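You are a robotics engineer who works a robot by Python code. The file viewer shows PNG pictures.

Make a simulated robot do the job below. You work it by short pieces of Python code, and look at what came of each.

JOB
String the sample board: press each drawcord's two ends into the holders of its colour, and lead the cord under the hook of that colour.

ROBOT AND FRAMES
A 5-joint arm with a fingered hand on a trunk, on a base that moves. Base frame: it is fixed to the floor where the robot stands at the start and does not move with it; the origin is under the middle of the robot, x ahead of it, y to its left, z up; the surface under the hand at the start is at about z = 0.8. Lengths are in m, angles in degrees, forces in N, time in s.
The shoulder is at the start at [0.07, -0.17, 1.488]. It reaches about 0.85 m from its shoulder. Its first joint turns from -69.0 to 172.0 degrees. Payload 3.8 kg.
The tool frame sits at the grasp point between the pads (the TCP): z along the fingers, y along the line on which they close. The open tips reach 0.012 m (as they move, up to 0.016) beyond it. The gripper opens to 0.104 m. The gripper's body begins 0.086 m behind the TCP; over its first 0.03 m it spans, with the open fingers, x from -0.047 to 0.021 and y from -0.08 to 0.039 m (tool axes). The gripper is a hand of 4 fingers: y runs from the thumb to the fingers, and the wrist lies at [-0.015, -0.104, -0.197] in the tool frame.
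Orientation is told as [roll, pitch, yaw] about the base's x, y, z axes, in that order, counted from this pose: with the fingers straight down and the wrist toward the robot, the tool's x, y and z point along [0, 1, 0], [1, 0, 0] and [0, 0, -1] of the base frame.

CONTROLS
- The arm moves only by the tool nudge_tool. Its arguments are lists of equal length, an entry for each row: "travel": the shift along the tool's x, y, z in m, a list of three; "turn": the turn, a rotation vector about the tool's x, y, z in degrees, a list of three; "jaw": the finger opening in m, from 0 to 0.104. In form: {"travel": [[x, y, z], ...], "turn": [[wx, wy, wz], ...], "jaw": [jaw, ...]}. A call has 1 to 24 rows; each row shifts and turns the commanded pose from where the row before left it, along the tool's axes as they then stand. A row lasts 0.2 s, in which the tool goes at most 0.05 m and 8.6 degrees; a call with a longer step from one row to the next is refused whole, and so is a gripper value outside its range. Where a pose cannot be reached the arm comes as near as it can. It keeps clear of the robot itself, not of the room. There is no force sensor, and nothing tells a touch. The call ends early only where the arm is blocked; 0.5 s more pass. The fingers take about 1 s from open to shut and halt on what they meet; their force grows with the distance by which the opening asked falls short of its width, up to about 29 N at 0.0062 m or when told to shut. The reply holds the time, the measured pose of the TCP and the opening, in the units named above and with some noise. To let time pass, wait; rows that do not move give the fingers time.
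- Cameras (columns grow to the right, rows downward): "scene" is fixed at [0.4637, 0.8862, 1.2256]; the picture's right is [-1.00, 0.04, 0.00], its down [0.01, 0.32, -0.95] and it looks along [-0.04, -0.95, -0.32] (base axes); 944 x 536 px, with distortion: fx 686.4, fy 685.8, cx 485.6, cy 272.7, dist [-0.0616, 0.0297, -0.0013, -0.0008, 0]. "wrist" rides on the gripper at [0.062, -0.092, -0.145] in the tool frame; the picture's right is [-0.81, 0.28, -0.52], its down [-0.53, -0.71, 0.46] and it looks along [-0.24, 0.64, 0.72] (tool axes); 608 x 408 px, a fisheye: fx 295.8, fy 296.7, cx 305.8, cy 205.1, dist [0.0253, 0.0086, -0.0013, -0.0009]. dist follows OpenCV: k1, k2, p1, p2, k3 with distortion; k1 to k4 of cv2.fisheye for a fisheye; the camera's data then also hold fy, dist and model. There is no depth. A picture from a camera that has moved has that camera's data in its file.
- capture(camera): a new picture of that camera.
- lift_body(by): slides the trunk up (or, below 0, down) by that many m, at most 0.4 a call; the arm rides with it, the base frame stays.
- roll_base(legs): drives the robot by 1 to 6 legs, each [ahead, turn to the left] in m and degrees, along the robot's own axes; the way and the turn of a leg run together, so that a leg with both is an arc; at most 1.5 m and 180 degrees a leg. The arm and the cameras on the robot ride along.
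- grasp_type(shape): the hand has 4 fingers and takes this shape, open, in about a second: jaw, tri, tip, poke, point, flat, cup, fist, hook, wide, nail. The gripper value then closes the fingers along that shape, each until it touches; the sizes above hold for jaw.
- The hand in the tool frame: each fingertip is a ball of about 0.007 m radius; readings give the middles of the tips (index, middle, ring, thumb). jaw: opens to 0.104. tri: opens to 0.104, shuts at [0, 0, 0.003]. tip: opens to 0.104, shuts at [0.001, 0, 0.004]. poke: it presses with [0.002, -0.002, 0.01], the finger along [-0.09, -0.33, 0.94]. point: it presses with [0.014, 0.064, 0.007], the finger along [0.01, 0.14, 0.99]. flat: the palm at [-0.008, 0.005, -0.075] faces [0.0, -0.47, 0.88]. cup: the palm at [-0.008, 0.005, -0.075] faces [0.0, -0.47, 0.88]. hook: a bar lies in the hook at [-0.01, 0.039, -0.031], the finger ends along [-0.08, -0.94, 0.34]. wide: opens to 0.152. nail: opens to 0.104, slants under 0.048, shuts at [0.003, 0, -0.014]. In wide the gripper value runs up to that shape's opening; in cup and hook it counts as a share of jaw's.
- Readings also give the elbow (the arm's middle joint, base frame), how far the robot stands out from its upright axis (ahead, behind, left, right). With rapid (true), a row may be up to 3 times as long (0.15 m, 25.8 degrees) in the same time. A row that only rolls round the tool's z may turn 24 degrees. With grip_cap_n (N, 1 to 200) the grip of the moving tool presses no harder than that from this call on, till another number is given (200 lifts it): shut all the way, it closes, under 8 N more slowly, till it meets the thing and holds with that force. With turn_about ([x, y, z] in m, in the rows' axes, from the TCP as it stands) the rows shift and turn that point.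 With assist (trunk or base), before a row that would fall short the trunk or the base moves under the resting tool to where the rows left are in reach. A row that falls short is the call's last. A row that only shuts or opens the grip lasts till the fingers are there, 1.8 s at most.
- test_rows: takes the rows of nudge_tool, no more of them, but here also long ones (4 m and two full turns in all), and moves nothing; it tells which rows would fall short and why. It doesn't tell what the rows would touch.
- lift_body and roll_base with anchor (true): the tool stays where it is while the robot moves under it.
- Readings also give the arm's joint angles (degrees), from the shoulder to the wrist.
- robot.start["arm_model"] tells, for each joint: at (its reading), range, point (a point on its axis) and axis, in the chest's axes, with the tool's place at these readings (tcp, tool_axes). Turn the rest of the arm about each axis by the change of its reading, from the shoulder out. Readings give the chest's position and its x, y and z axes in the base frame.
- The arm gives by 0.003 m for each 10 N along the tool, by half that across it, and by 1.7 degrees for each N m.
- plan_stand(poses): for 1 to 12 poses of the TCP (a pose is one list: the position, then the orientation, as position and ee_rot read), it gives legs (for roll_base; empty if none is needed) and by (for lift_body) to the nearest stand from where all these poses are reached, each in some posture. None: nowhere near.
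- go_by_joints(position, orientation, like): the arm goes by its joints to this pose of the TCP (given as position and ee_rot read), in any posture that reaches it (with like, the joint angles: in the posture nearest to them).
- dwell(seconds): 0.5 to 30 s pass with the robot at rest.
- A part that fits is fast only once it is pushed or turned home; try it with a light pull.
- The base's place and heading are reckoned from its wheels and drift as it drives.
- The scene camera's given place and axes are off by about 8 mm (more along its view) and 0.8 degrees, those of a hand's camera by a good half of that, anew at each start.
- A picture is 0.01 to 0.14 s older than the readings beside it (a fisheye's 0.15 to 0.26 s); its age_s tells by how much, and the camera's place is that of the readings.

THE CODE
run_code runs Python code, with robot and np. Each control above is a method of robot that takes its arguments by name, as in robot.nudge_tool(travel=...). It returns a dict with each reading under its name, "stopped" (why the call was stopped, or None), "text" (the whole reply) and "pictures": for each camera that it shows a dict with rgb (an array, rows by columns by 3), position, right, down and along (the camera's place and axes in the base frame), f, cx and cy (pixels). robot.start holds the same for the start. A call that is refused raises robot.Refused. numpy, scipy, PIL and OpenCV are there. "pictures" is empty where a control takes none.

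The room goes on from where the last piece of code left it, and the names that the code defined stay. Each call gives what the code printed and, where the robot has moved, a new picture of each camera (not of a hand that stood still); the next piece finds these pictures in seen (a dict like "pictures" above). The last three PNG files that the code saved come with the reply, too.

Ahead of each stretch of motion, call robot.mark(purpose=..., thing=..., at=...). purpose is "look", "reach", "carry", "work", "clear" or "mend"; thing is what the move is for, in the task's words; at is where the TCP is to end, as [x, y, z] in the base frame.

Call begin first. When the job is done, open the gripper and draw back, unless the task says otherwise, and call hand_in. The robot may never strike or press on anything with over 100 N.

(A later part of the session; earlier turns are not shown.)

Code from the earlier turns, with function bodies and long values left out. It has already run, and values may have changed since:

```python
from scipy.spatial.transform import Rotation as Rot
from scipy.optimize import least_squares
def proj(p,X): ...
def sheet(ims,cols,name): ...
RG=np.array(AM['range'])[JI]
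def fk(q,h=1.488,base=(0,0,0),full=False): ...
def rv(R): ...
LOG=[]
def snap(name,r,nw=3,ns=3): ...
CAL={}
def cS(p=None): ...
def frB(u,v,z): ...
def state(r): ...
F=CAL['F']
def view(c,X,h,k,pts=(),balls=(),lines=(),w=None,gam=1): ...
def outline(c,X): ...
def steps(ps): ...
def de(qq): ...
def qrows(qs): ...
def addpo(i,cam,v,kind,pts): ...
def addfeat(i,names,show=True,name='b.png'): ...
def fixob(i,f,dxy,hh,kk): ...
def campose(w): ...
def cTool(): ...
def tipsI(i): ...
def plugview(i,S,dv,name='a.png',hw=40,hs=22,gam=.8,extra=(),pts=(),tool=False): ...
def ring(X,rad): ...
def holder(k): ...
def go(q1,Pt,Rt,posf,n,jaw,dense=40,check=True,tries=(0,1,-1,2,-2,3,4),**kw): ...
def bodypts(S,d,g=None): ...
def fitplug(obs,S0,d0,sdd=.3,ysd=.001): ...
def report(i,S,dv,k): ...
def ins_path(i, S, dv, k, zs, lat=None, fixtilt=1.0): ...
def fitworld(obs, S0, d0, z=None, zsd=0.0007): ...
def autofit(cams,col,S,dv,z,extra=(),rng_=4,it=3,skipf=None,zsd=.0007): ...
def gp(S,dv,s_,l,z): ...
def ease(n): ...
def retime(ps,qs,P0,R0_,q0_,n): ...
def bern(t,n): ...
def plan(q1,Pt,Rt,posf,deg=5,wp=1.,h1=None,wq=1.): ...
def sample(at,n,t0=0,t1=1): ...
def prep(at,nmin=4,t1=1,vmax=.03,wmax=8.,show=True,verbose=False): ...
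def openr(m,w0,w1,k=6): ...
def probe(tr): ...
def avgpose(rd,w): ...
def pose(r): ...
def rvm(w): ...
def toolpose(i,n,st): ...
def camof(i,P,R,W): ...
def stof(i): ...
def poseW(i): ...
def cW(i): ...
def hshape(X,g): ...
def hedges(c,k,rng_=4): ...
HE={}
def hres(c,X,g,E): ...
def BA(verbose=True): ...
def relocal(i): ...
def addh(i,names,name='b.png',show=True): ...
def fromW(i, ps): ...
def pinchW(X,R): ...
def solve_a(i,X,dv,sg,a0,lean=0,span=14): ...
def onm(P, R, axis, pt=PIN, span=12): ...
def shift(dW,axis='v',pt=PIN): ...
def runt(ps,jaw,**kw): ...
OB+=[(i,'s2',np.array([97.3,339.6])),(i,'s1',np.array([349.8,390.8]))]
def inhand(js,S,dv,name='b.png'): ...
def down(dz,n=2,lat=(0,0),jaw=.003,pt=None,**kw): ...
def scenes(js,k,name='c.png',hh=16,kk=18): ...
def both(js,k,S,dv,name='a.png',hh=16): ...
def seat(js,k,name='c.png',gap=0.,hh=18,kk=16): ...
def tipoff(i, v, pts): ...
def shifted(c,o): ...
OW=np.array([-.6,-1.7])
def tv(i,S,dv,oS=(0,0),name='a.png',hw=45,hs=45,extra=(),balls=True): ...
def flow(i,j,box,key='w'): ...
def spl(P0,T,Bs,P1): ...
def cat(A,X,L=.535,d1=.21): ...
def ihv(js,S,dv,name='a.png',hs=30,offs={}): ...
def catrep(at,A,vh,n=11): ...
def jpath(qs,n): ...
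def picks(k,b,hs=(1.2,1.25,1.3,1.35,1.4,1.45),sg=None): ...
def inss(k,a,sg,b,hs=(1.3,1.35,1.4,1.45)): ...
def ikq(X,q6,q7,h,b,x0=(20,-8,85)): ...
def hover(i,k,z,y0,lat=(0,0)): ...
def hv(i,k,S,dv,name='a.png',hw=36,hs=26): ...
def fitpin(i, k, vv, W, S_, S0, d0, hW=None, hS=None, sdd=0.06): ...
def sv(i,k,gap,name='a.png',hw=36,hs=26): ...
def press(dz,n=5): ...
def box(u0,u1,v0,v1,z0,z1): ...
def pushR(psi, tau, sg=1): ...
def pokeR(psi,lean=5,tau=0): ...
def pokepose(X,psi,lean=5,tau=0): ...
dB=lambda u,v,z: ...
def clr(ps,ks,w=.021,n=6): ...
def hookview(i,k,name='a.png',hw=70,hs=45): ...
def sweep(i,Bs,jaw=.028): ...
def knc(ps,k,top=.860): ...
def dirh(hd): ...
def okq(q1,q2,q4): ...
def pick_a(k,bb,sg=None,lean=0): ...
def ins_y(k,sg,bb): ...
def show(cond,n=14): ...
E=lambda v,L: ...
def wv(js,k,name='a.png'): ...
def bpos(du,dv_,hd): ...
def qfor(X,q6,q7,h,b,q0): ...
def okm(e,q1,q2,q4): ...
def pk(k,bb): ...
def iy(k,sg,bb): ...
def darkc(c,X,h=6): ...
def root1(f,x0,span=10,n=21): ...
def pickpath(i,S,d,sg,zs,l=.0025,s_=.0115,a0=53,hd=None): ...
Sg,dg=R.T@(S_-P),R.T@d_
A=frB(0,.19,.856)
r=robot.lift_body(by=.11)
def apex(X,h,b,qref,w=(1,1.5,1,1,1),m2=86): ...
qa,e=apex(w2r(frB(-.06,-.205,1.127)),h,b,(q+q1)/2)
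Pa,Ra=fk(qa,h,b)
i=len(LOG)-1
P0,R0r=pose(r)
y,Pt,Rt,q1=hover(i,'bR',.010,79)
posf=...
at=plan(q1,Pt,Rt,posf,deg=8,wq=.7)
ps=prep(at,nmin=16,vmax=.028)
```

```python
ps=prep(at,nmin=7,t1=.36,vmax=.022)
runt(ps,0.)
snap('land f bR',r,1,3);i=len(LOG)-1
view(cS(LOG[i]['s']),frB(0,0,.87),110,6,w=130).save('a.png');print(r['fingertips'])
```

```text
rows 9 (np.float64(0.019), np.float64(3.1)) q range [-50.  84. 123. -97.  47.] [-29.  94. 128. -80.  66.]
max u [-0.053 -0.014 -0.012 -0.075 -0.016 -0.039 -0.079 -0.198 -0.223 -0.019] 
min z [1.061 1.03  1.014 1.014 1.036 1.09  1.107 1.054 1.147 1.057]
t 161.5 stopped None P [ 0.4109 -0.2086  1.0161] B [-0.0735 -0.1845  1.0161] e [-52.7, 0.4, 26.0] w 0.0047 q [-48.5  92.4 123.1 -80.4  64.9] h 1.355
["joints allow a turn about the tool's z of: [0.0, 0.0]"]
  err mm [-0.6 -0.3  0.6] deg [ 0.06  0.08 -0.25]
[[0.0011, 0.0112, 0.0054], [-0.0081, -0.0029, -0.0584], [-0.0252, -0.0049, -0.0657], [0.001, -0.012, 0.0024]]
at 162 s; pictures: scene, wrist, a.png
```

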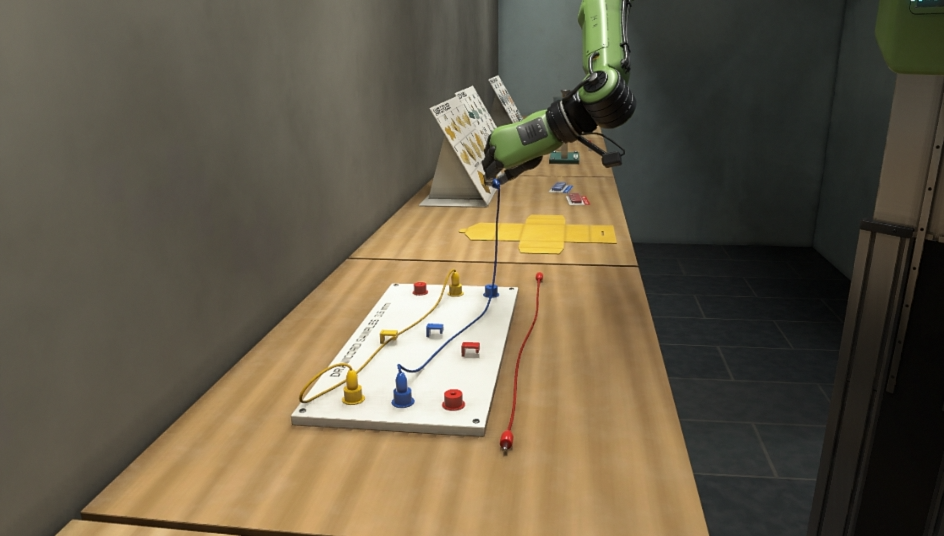

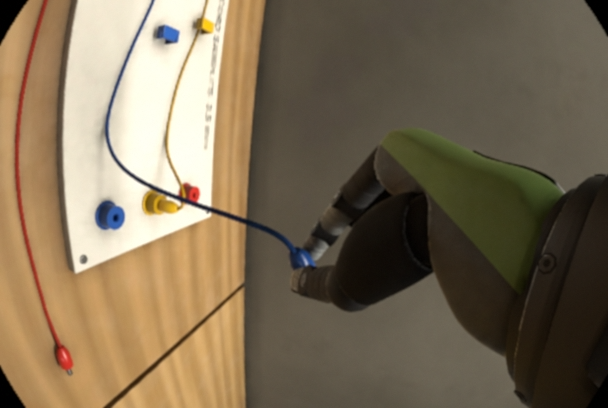

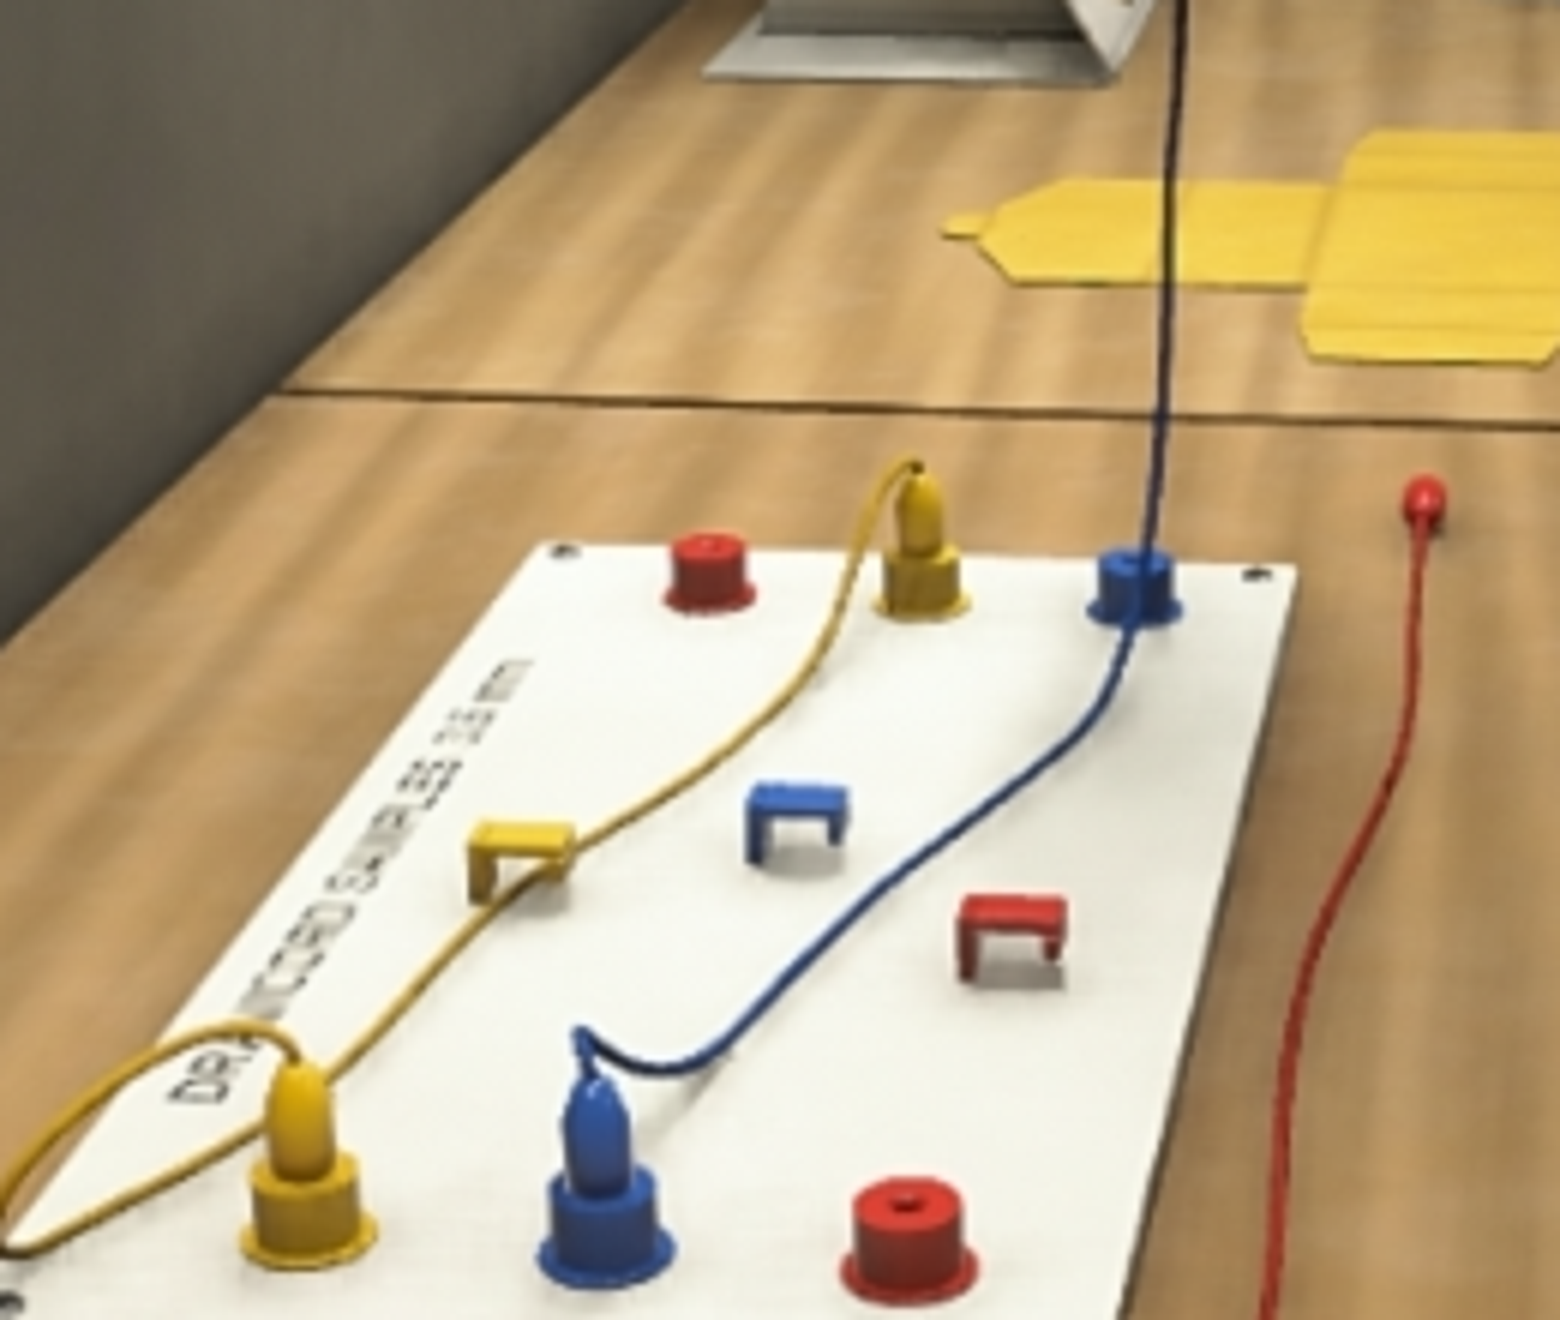

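```python
q,h,b=state(r);P0,R0r=pose(r)
y,Pt,Rt,q1=hover(i,'bR',.010,79);print(y,q1)
posf=spl(P0,[.42,.76],[(-0.012,-0.145,0.955),(-0.048,-0.177,0.905)],Pt)
at=plan(q1,Pt,Rt,posf,deg=6,wq=.7);catrep(at,A,-.012,9)
ps=prep(at,nmin=14,vmax=.028);knc(ps,'yR')
runt(ps+ps[-1:],0.)
snap('hover bR',r,4,4);i=len(LOG)-1
vv=hv(i,'bR',Sg,dg,hs=22);print(r['fingertips'])
```

```text
78.23732955690545 [-30.866   55.8444  59.907   28.1677 123.4873]
0.0 [-0.078 -0.178  1.007] [-48.  92. 123. -80.  65.] [0.406 0.776] u@hook -0.043
0.12 [-0.052 -0.16   0.989] [-51.  98. 117. -66.  70.] [0.378 0.758] u@hook -0.03
0.25 [-0.03  -0.145  0.973] [-53. 101. 109. -51.  76.] [0.356 0.744] u@hook -0.018
0.38 [-0.021 -0.138  0.956] [-53. 100. 102. -36.  82.] [0.343 0.733] u@hook -0.013
0.5 [-0.024 -0.14   0.94 ] [-52.  96.  95. -21.  89.] [0.342 0.723] u@hook -0.015
0.62 [-0.037 -0.151  0.925] [-50.  89.  89.  -7.  97.] [0.35  0.716] u@hook -0.022
0.75 [-0.051 -0.165  0.91 ] [-45.  79.  81.   5. 105.] [0.363 0.711] u@hook -0.029
0.88 [-0.06  -0.179  0.894] [-39.  67.  72.  17. 114.] [0.376 0.706] u@hook -0.033
1.0 [-0.062 -0.19   0.874] [-31.  56.  60.  28. 123.] [0.386 0.7  ] u@hook -0.033
20 row 15 (row 15:  short by 0.005 m and 4.0 degrees; no clear posture re
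21 row 15 (row 15:  short by 0.005 m and 4.0 degrees; no clear posture re
22 row 15 (row 15:  short by 0.005 m and 3.0 degrees; no clear posture re
23 row 16 (row 16:  short by 0.009 m and 7.0 degrees; no clear posture re
24 row 16 (row 16:  short by 0.009 m and 6.0 degrees; no clear posture re
25 row 16 (row 16:  short by 0.005 m and 3.0 degrees; no clear posture re
26 row 17 (row 17:  short by 0.009 m and 6.0 degrees; no clear posture re
27 row 16 (row 16:  short by 0.005 m and 3.0 degrees; no clear posture re
Traceback (most recent call last):
  File "code199", line 5, in <module>
    ps=prep(at,nmin=14,vmax=.028);knc(ps,'yR')
  File "code48", line 34, in prep
    raise RuntimeError('no path')
RuntimeError: no path
at 162 s; pictures: scene, wrist
```

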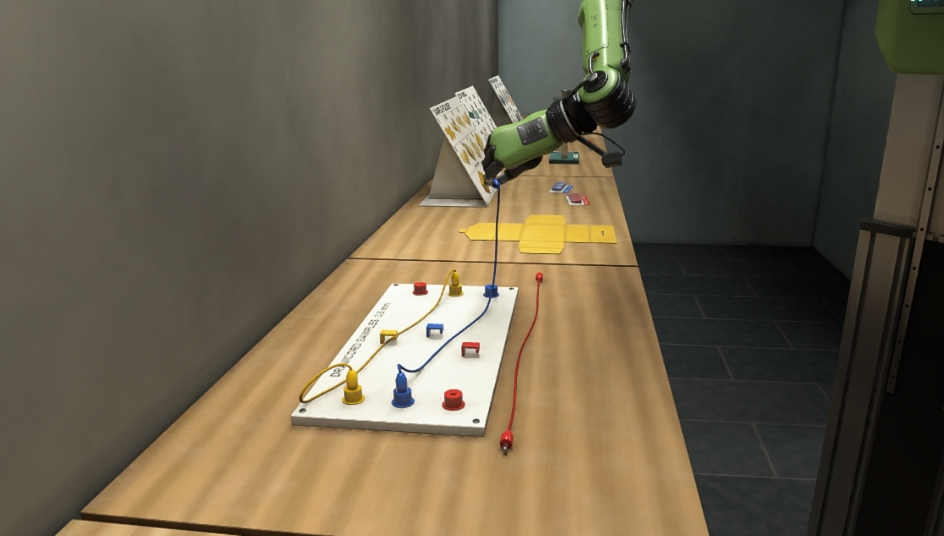

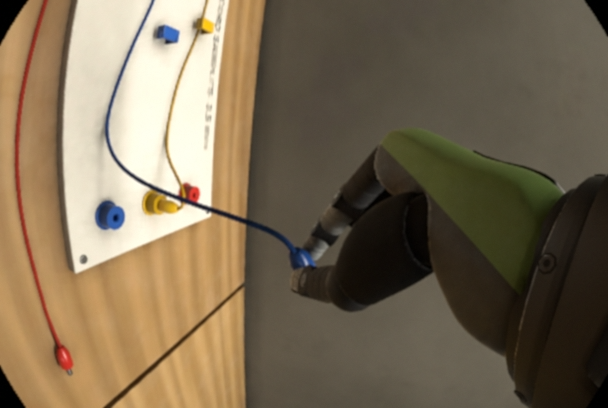

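```python
def plan2(q1,Pt,Rt,posf,deg=6,wp=1.,wq=1.,ex=None):
    q,h,b=state(r);P0,R0r=pose(r)
    pa,ra=fk(q,h,b);pb,rb=fk(q1,h,b);T=np.linspace(0,1,17)[1:-1];B=bern(T,deg)
    lin=q+np.linspace(0,1,deg+1)[:,None]*(q1-q);want=np.array([posf(t)-(1-t)*(P0-pa)-t*(Pt-pb) for t in T])
    def C(x): c=lin.copy();c[1:-1]+=x.reshape(-1,5);return c
    def f(x):
        c=C(x);Q=B@c;pp=np.array([fk(a,h,b)[0] for a in Q])
        return np.r_[((pp-want)*250*wp).ravel(),np.diff(c,2,axis=0).ravel()*.06*wq,x*.02*wq,np.clip(RG[:,0]+4-Q,0,None).ravel(),np.clip(Q-RG[:,1]+4,0,None).ravel(),ex(Q,T) if ex else []]
    c=C(least_squares(f,np.zeros((deg-1)*5),max_nfev=40).x)
    wa,wb=rv(R0r@ra.T),rv(Rt@rb.T)
    def at(t):
        qq=(bern(t,deg)@c)[0];p,R=fk(qq,h,b);return p+(1-t)*(P0-pa)+t*(Pt-pb),Rot.from_rotvec((1-t)*wa+t*wb).as_matrix()@R,qq
    return at
posf=spl(P0,[.42,.76],[(-0.015,-0.150,0.950),(-0.048,-0.177,0.903)],Pt)
at=plan2(q1,Pt,Rt,posf,deg=6,wq=.7,ex=lambda Q,T:np.clip(Q[:,1]-(92.4-36.5*T**.8),0,None)*.5);catrep(at,A,-.012,9)
ps=prep(at,nmin=14,vmax=.028);knc(ps,'yR')
```

```text
0.0 [-0.078 -0.178  1.007] [-48.  92. 123. -80.  65.] [0.406 0.776] u@hook -0.043
0.12 [-0.048 -0.158  0.994] [-42.  84. 117. -75. 105.] [0.377 0.76 ] u@hook -0.028
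0.25 [-0.023 -0.146  0.981] [-40.  80. 110. -64. 136.] [0.359 0.749] u@hook -0.014
0.38 [-0.008 -0.141  0.961] [-40.  77. 102. -47. 156.] [0.348 0.736] u@hook -0.005
0.5 [-0.008 -0.144  0.939] [-41.  74.  93. -24. 167.] [0.344 0.722] u@hook -0.005
0.62 [-0.021 -0.155  0.923] [-40.  70.  82.  -2. 167.] [0.352 0.715] u@hook -0.012
0.75 [-0.04  -0.171  0.912] [-38.  65.  71.  17. 159.] [0.368 0.713] u@hook -0.022
0.88 [-0.055 -0.183  0.897] [-34.  59.  63.  27. 144.] [0.38 0.71] u@hook -0.03
1.0 [-0.062 -0.19   0.874] [-31.  56.  60.  28. 123.] [0.386 0.7  ] u@hook -0.033
rows 28 (np.float64(0.0145), np.float64(7.9)) q range [-48.  56.  60. -80.  67.] [-31.  92. 123.  29. 168.]
max u [-0.005  0.02   0.017 -0.039  0.008 -0.027 -0.065 -0.091 -0.152 -0.009] 
min z [0.925 0.886 0.861 0.863 0.866 0.873 0.882 1.005 0.977 0.849]
yR [147. 145. 143. 141. 138. 135. 131. 127. 122. 118. 113. 109. 103.  95.  87.  77.  64.  49.  37.  28.  22.  20.  21.  21.  20.  19.  19.  18.]
at 162 s; pictures: scene, wrist
```

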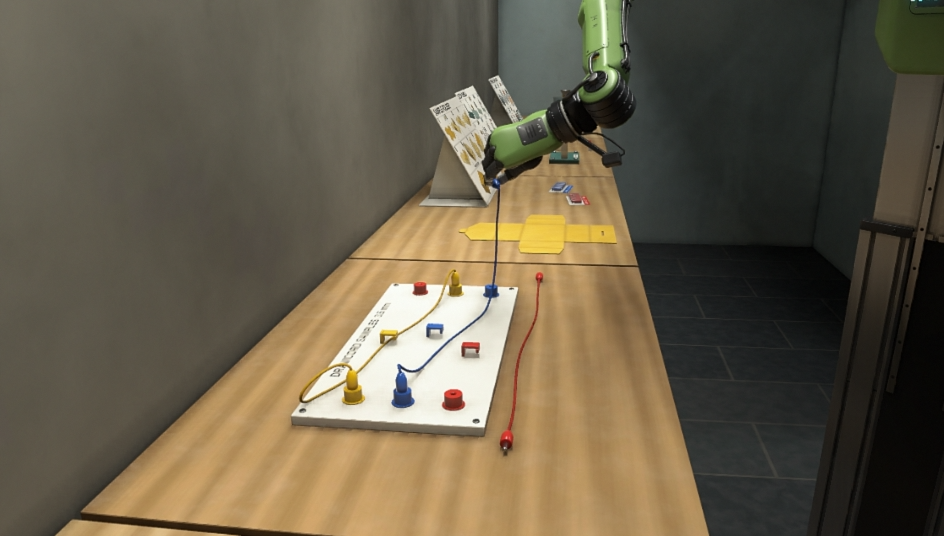

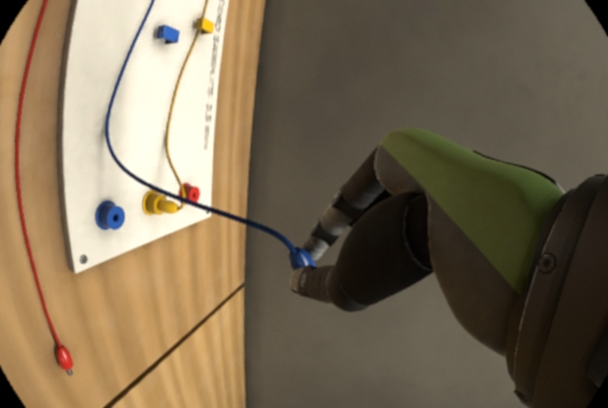

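```python
for pw,vi in [(2.,[(-0.02,-0.145,0.950),(-0.048,-0.177,0.903)]),(1.4,[(-0.02,-0.145,0.950),(-0.048,-0.177,0.903)])]:
    posf=spl(P0,[.42,.76],vi,Pt)
    at=plan2(q1,Pt,Rt,posf,deg=6,wq=.7,ex=lambda Q,T:np.r_[np.clip(Q[:,1]-(92.4-36.5*T**pw),0,None)*.6,np.clip(Q[:,4]-124,0,None)]);catrep(at,A,-.012,9)
    try:ps=prep(at,nmin=14,vmax=.028);knc(ps,'yR');break
    except RuntimeError as e:print(e)
```

```text
0.0 [-0.078 -0.178  1.007] [-48.  92. 123. -80.  65.] [0.406 0.776] u@hook -0.043
0.12 [-0.056 -0.159  0.988] [-46.  90. 117. -68.  71.] [0.377 0.757] u@hook -0.032
0.25 [-0.036 -0.143  0.971] [-45.  89. 110. -53.  78.] [0.354 0.743] u@hook -0.022
0.38 [-0.026 -0.135  0.952] [-44.  87. 102. -36.  86.] [0.339 0.73 ] u@hook -0.016
0.5 [-0.026 -0.137  0.934] [-44.  84.  94. -18.  94.] [0.337 0.719] u@hook -0.016
0.62 [-0.036 -0.149  0.92 ] [-43.  79.  85.  -1. 102.] [0.347 0.713] u@hook -0.022
0.75 [-0.049 -0.166  0.909] [-40.  72.  76.  13. 109.] [0.363 0.71 ] u@hook -0.028
0.88 [-0.059 -0.18   0.894] [-36.  64.  68.  23. 117.] [0.377 0.707] u@hook -0.032
1.0 [-0.062 -0.19   0.874] [-31.  56.  60.  28. 123.] [0.386 0.7  ] u@hook -0.033
19 row 15 (row 15:  short by 0.006 m and 4.0 degrees; no clear posture re
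20 row 16 (row 16:  short by 0.01 m and 7.0 degrees; no clear posture rea
21 row 16 (row 16:  short by 0.011 m and 7.0 degrees; no clear posture re
22 row 16 (row 16:  short by 0.01 m and 6.0 degrees; no clear posture rea
23 row 17 (row 17:  short by 0.011 m and 6.0 degrees; no clear posture re
24 row 17 (row 17:  short by 0.01 m and 6.0 degrees; no clear posture rea
25 row 17 (row 17:  short by 0.01 m and 5.0 degrees; no clear posture rea
26 row 17 (row 17:  short by 0.01 m and 5.0 degrees; no clear posture rea
no path
0.0 [-0.078 -0.178  1.007] [-48.  92. 123. -80.  65.] [0.406 0.776] u@hook -0.043
0.12 [-0.054 -0.157  0.991] [-44.  88. 117. -71.  84.] [0.376 0.758] u@hook -0.032
0.25 [-0.033 -0.141  0.974] [-43.  86. 111. -58.  99.] [0.352 0.745] u@hook -0.02
0.38 [-0.02  -0.132  0.954] [-43.  84. 102. -40. 111.] [0.337 0.731] u@hook -0.013
0.5 [-0.02  -0.134  0.935] [-42.  80.  92. -20. 118.] [0.334 0.72 ] u@hook -0.013
0.62 [-0.031 -0.148  0.922] [-41.  75.  82.   1. 122.] [0.346 0.713] u@hook -0.019
0.75 [-0.046 -0.167  0.911] [-38.  68.  72.  17. 124.] [0.364 0.712] u@hook -0.026
0.88 [-0.058 -0.181  0.896] [-34.  61.  64.  27. 124.] [0.378 0.708] u@hook -0.032
1.0 [-0.062 -0.19   0.874] [-31.  56.  60.  28. 123.] [0.386 0.7  ] u@hook -0.033
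19 row 16 (row 16:  short by 0.017 m and 6.0 degrees; no clear posture re
20 row 15, 16, 17, 19 (row 15:  short by 0.014 m and 6.0 degrees; no clea
21 row 16, 17, 19 (row 16:  short by 0.014 m and 6.0 degrees; no clear po
22 row 16, 17, 18, 19, 21 (row 16:  short by 0.012 m and 6.0 degrees; no 
23 row 17, 19, 20, 22 (row 17:  short by 0.012 m and 5.0 degrees; no clea
rows 24 (np.float64(0.0135), np.float64(6.11)) q range [-48.  56.  60. -80.  66.] [-31.  92. 123.  29. 124.]
max u [ 0.007  0.027  0.018 -0.051  0.021  0.014 -0.023 -0.128 -0.133  0.018] 
min z [0.925 0.886 0.861 0.863 0.866 0.875 0.883 1.005 0.977 0.849]
yR [146. 143. 140. 135. 131. 126. 119. 112. 105.  98.  91.  85.  78.  72.  65.  57.  49.  42.  35.  31.  26.  22.  19.  18.]
at 162 s; pictures: scene, wrist
```

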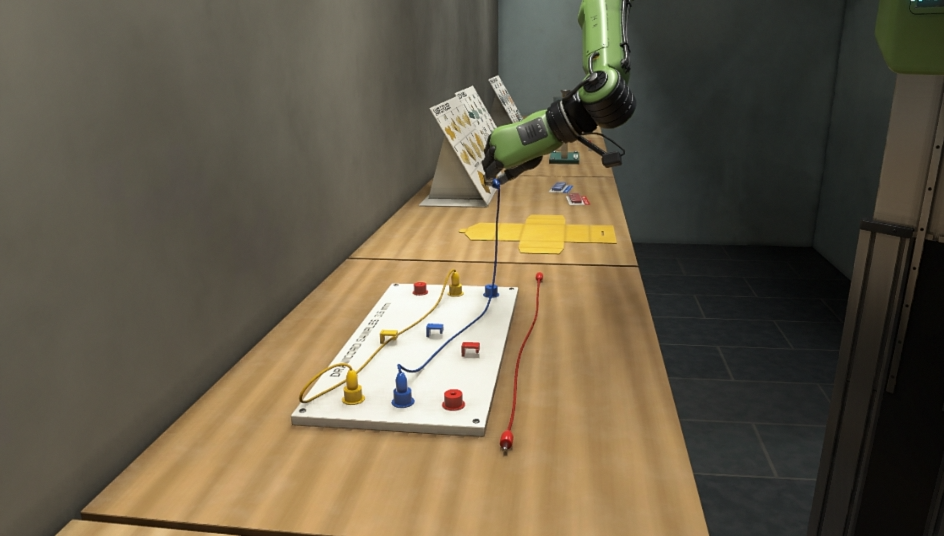

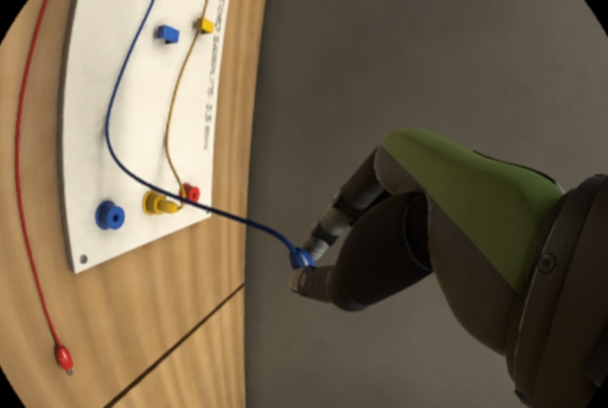

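```python
runt(ps+ps[-1:],0.)
snap('hover bR',r,4,4);i=len(LOG)-1
vv=hv(i,'bR',Sg,dg,hs=22);print(r['fingertips'])
```

```text
t 167.3 stopped None P [ 0.4204 -0.2235  0.8623] B [-0.0617 -0.1976  0.8623] e [52.0, 2.1, -12.7] w 0.0047 q [-29.7  55.4  58.3  29.5 123.1] h 1.3545
["joints allow a turn about the tool's z of: [10.0, -10.0]"]
  err mm [ 0.6 -0.8 -1.7] deg [0.19 0.28 0.46]
tip-hole (u,v,z) mm [ 0.6 -0.6  8.3] tilt deg [-0.3  0.1]
[[0.0011, 0.0112, 0.0054], [-0.0081, -0.0029, -0.0584], [-0.0252, -0.0049, -0.0657], [0.001, -0.012, 0.0024]]
at 167 s; pictures: scene, wrist, a.png
```

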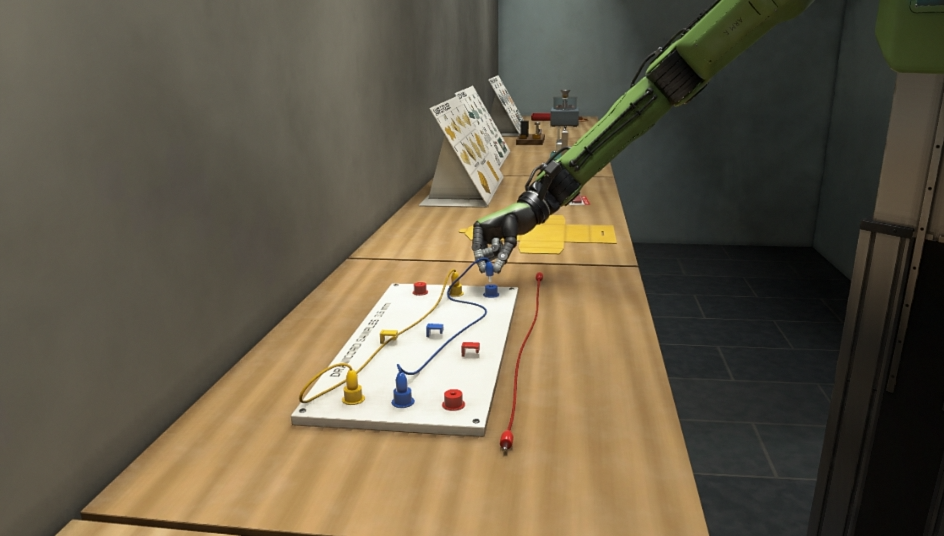

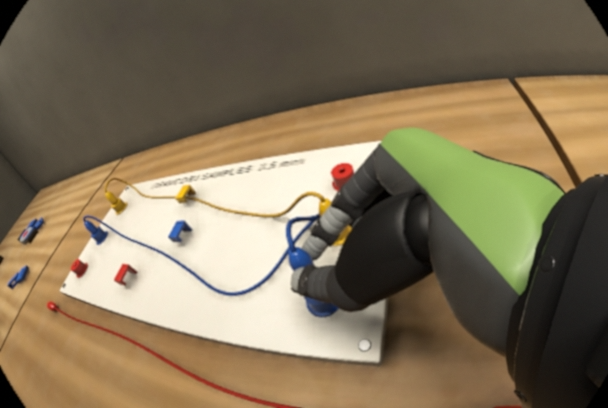

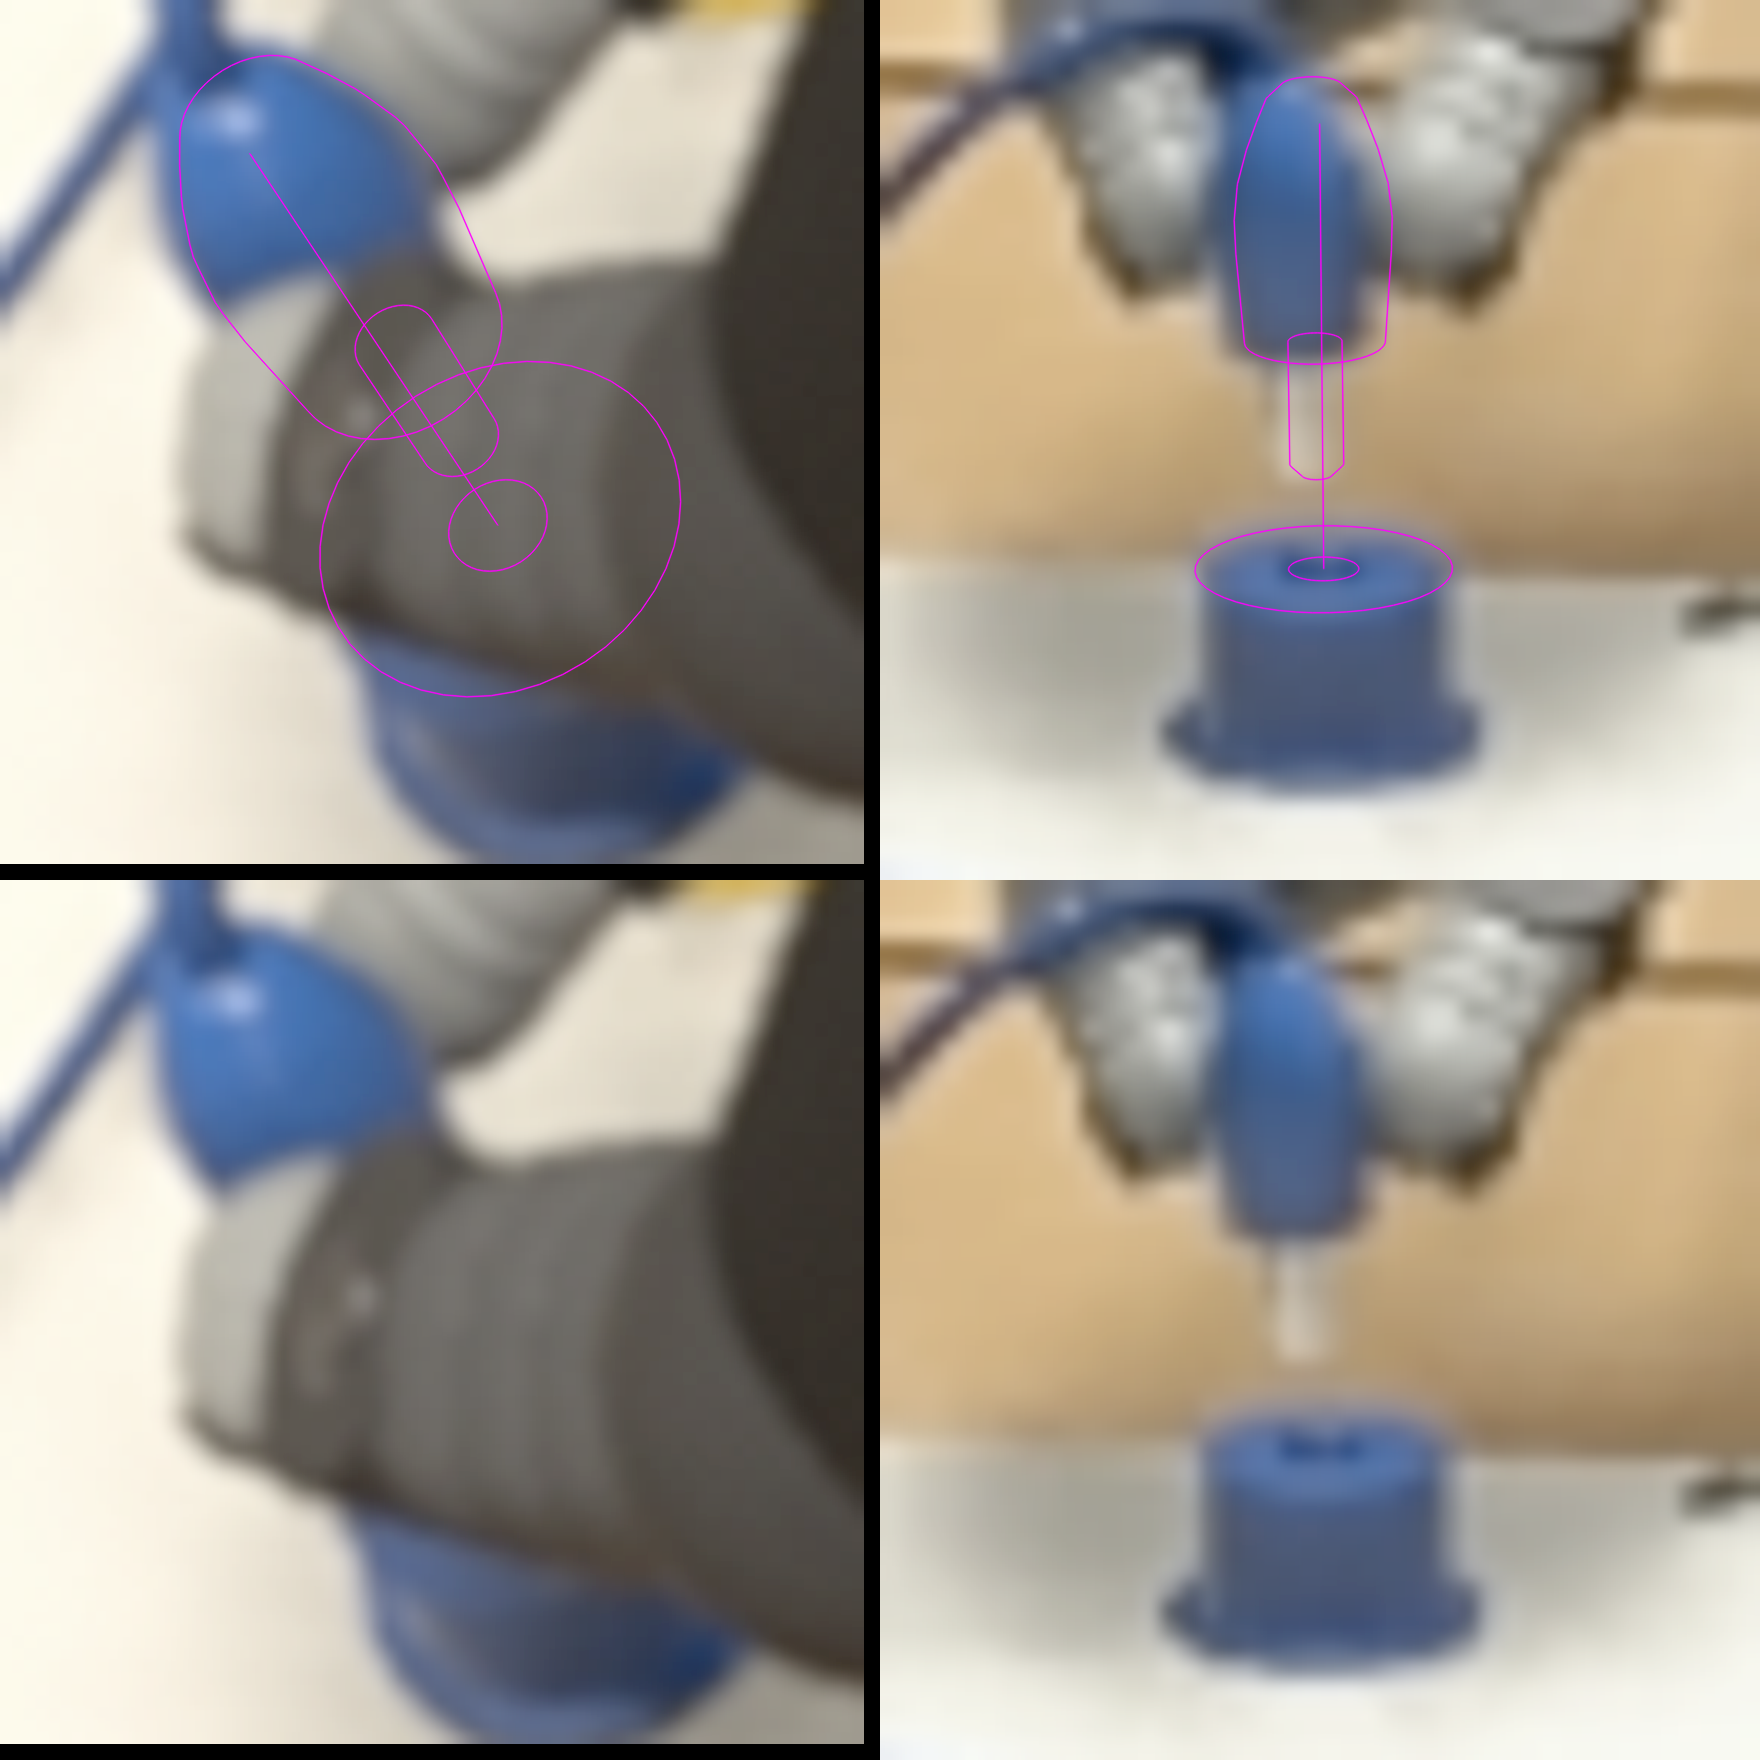

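```python
addh(i,['hbR','hrR','hrL'],'b.png')
c=cW(i);u=darkc(c,F['s2'],8);print(u,proj(c,F['s2']))
js=[j for j in range(len(LOG)) if LOG[j]['name'] in('at f bR','seat f bR','lift f bR','up f bR','land f bR','hover bR')];o=[]
for j in js:
    c=shifted(cW(j),OW);P,R=poseW(j);o.append(view(c,P+R@(Sg-dg*.012),22,13,gam=.6,lines=[outline(c,bodypts(P+R@Sg,R@dg))]))
sheet(o,3,'a.png');print(js)
view(cW(i),F['s2'],20,15,pts=[F['s2']]).save('c.png')
```

```text
87 n [ 1.8  0.1  0.2 -0.3  0.1  2.1] {'hbR': 21, 'hrR': 24, 'hrL': 8}
[368.015 339.611] [363.7131 344.2416]
[79, 81, 82, 83, 86, 87]
at 167 s; pictures: b.png, a.png, c.png
```

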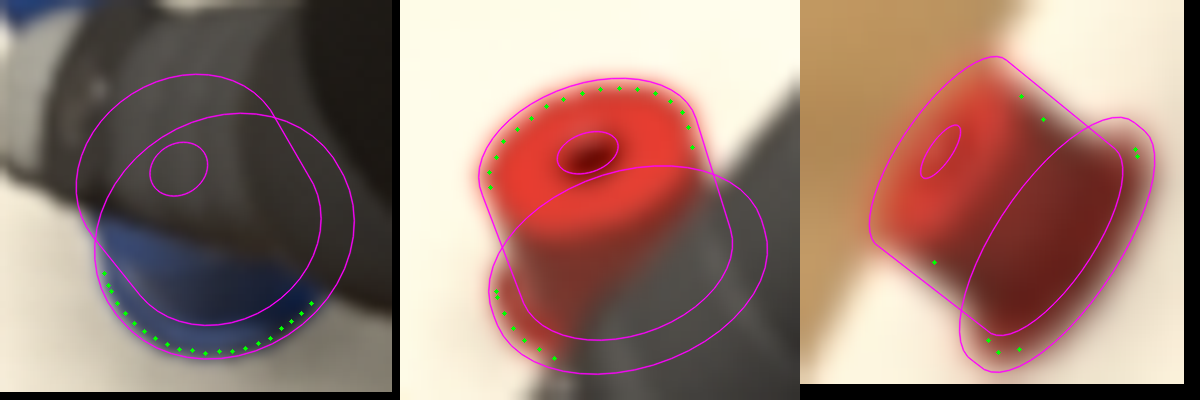

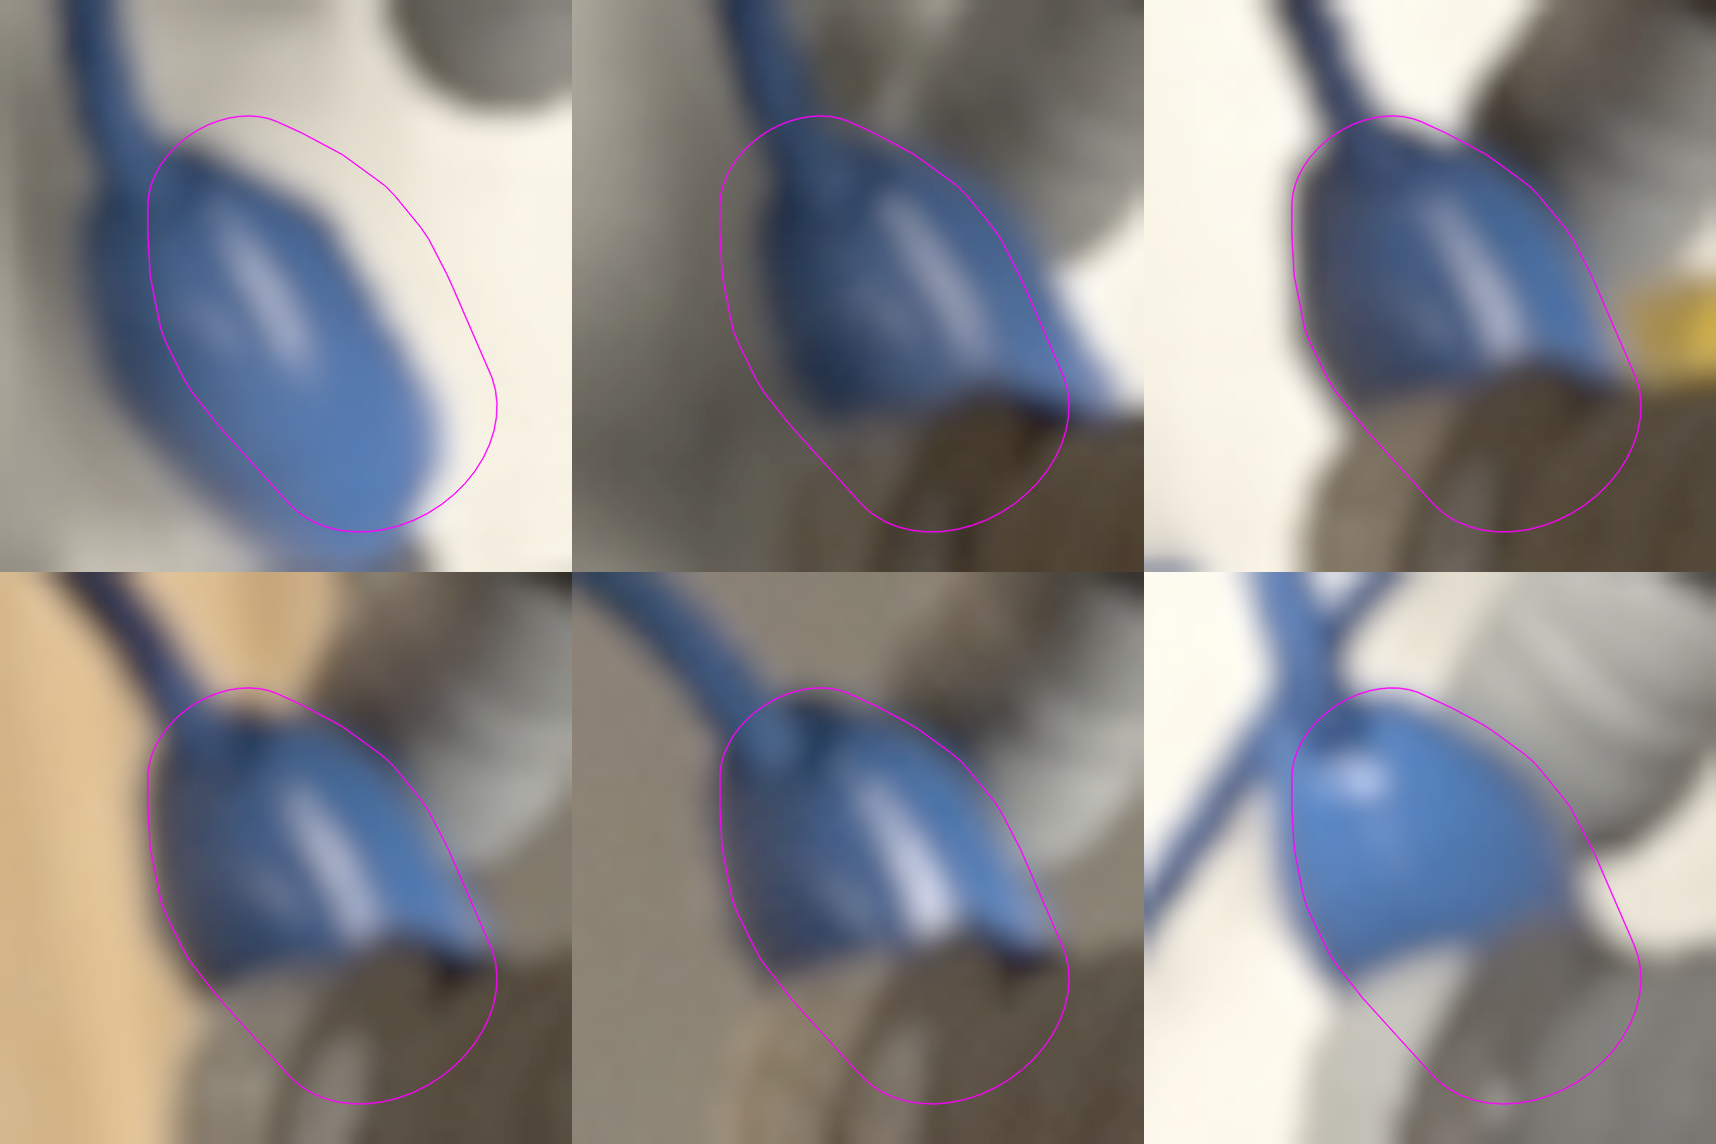

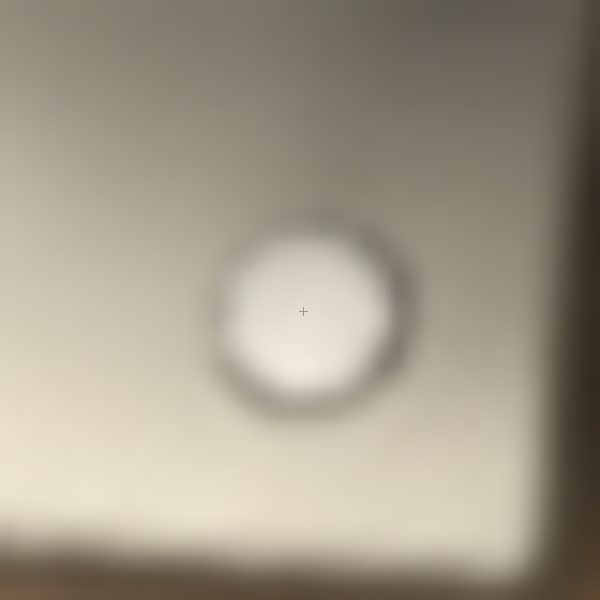

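```python
OB.append((i,'s2',view(cW(i),F['s2'],20,15).inv(308,318)));HE.pop((i,'hrL'),None);relocal(i);print(CAL['n'][i]*1e3)
W_=dict(edge=[(157,100),(158,170),(172,240),(200,295),(240,38),(290,52),(340,85),(390,135),(420,185),(438,228)])
S_=dict(pin=[(419,390),(420,425),(422,460)],tip=[(424,478)],sh=[(416,346)],edge=[(333,200),(335,280),(345,340),(492,200),(492,300),(485,340),(460,120)])
for sdd in (.03,.1,.5):
    Sn,dn_=fitpin(i,'bR',vv,W_,S_,Sg,dg,hS=(442,567),sdd=sdd)
Sn,dn_=fitpin(i,'bR',vv,W_,S_,Sg,dg,hS=(442,567),sdd=.08)
v2=hv(i,'bR',Sn,dn_,hs=22)
```

```text
[ 1.9174  0.1532  0.0151 -0.0502 -0.2084  0.9989]
cost 2.7 S [-0.0042 -0.0002  0.0135] d [-0.7804 -0.013   0.6251] pinch s 9.6 axis off [ 3.2 -0.   4.1]
tip-hole (u,v,z) mm [1.4 1.3 9. ] tilt deg [-2.8  0.8]
cost 1.9 S [-0.0042 -0.0002  0.0138] d [-0.7736 -0.0229  0.6333] pinch s 9.7 axis off [3.4 0.  4.1]
tip-hole (u,v,z) mm [1.3 1.6 8.9] tilt deg [-3.3  1.5]
cost 1.7 S [-0.0041 -0.0002  0.0138] d [-0.7706 -0.0248  0.6368] pinch s 9.8 axis off [3.4 0.  4.1]
tip-hole (u,v,z) mm [1.2 1.8 8.9] tilt deg [-3.4  1.7]
cost 1.9 S [-0.0042 -0.0002  0.0137] d [-0.775  -0.022   0.6316] pinch s 9.7 axis off [3.3 0.  4.1]
tip-hole (u,v,z) mm [1.3 1.6 8.9] tilt deg [-3.3  1.4]
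tip-hole (u,v,z) mm [1.3 1.6 8.9] tilt deg [-3.3  1.4]
at 167 s; pictures: a.png
```

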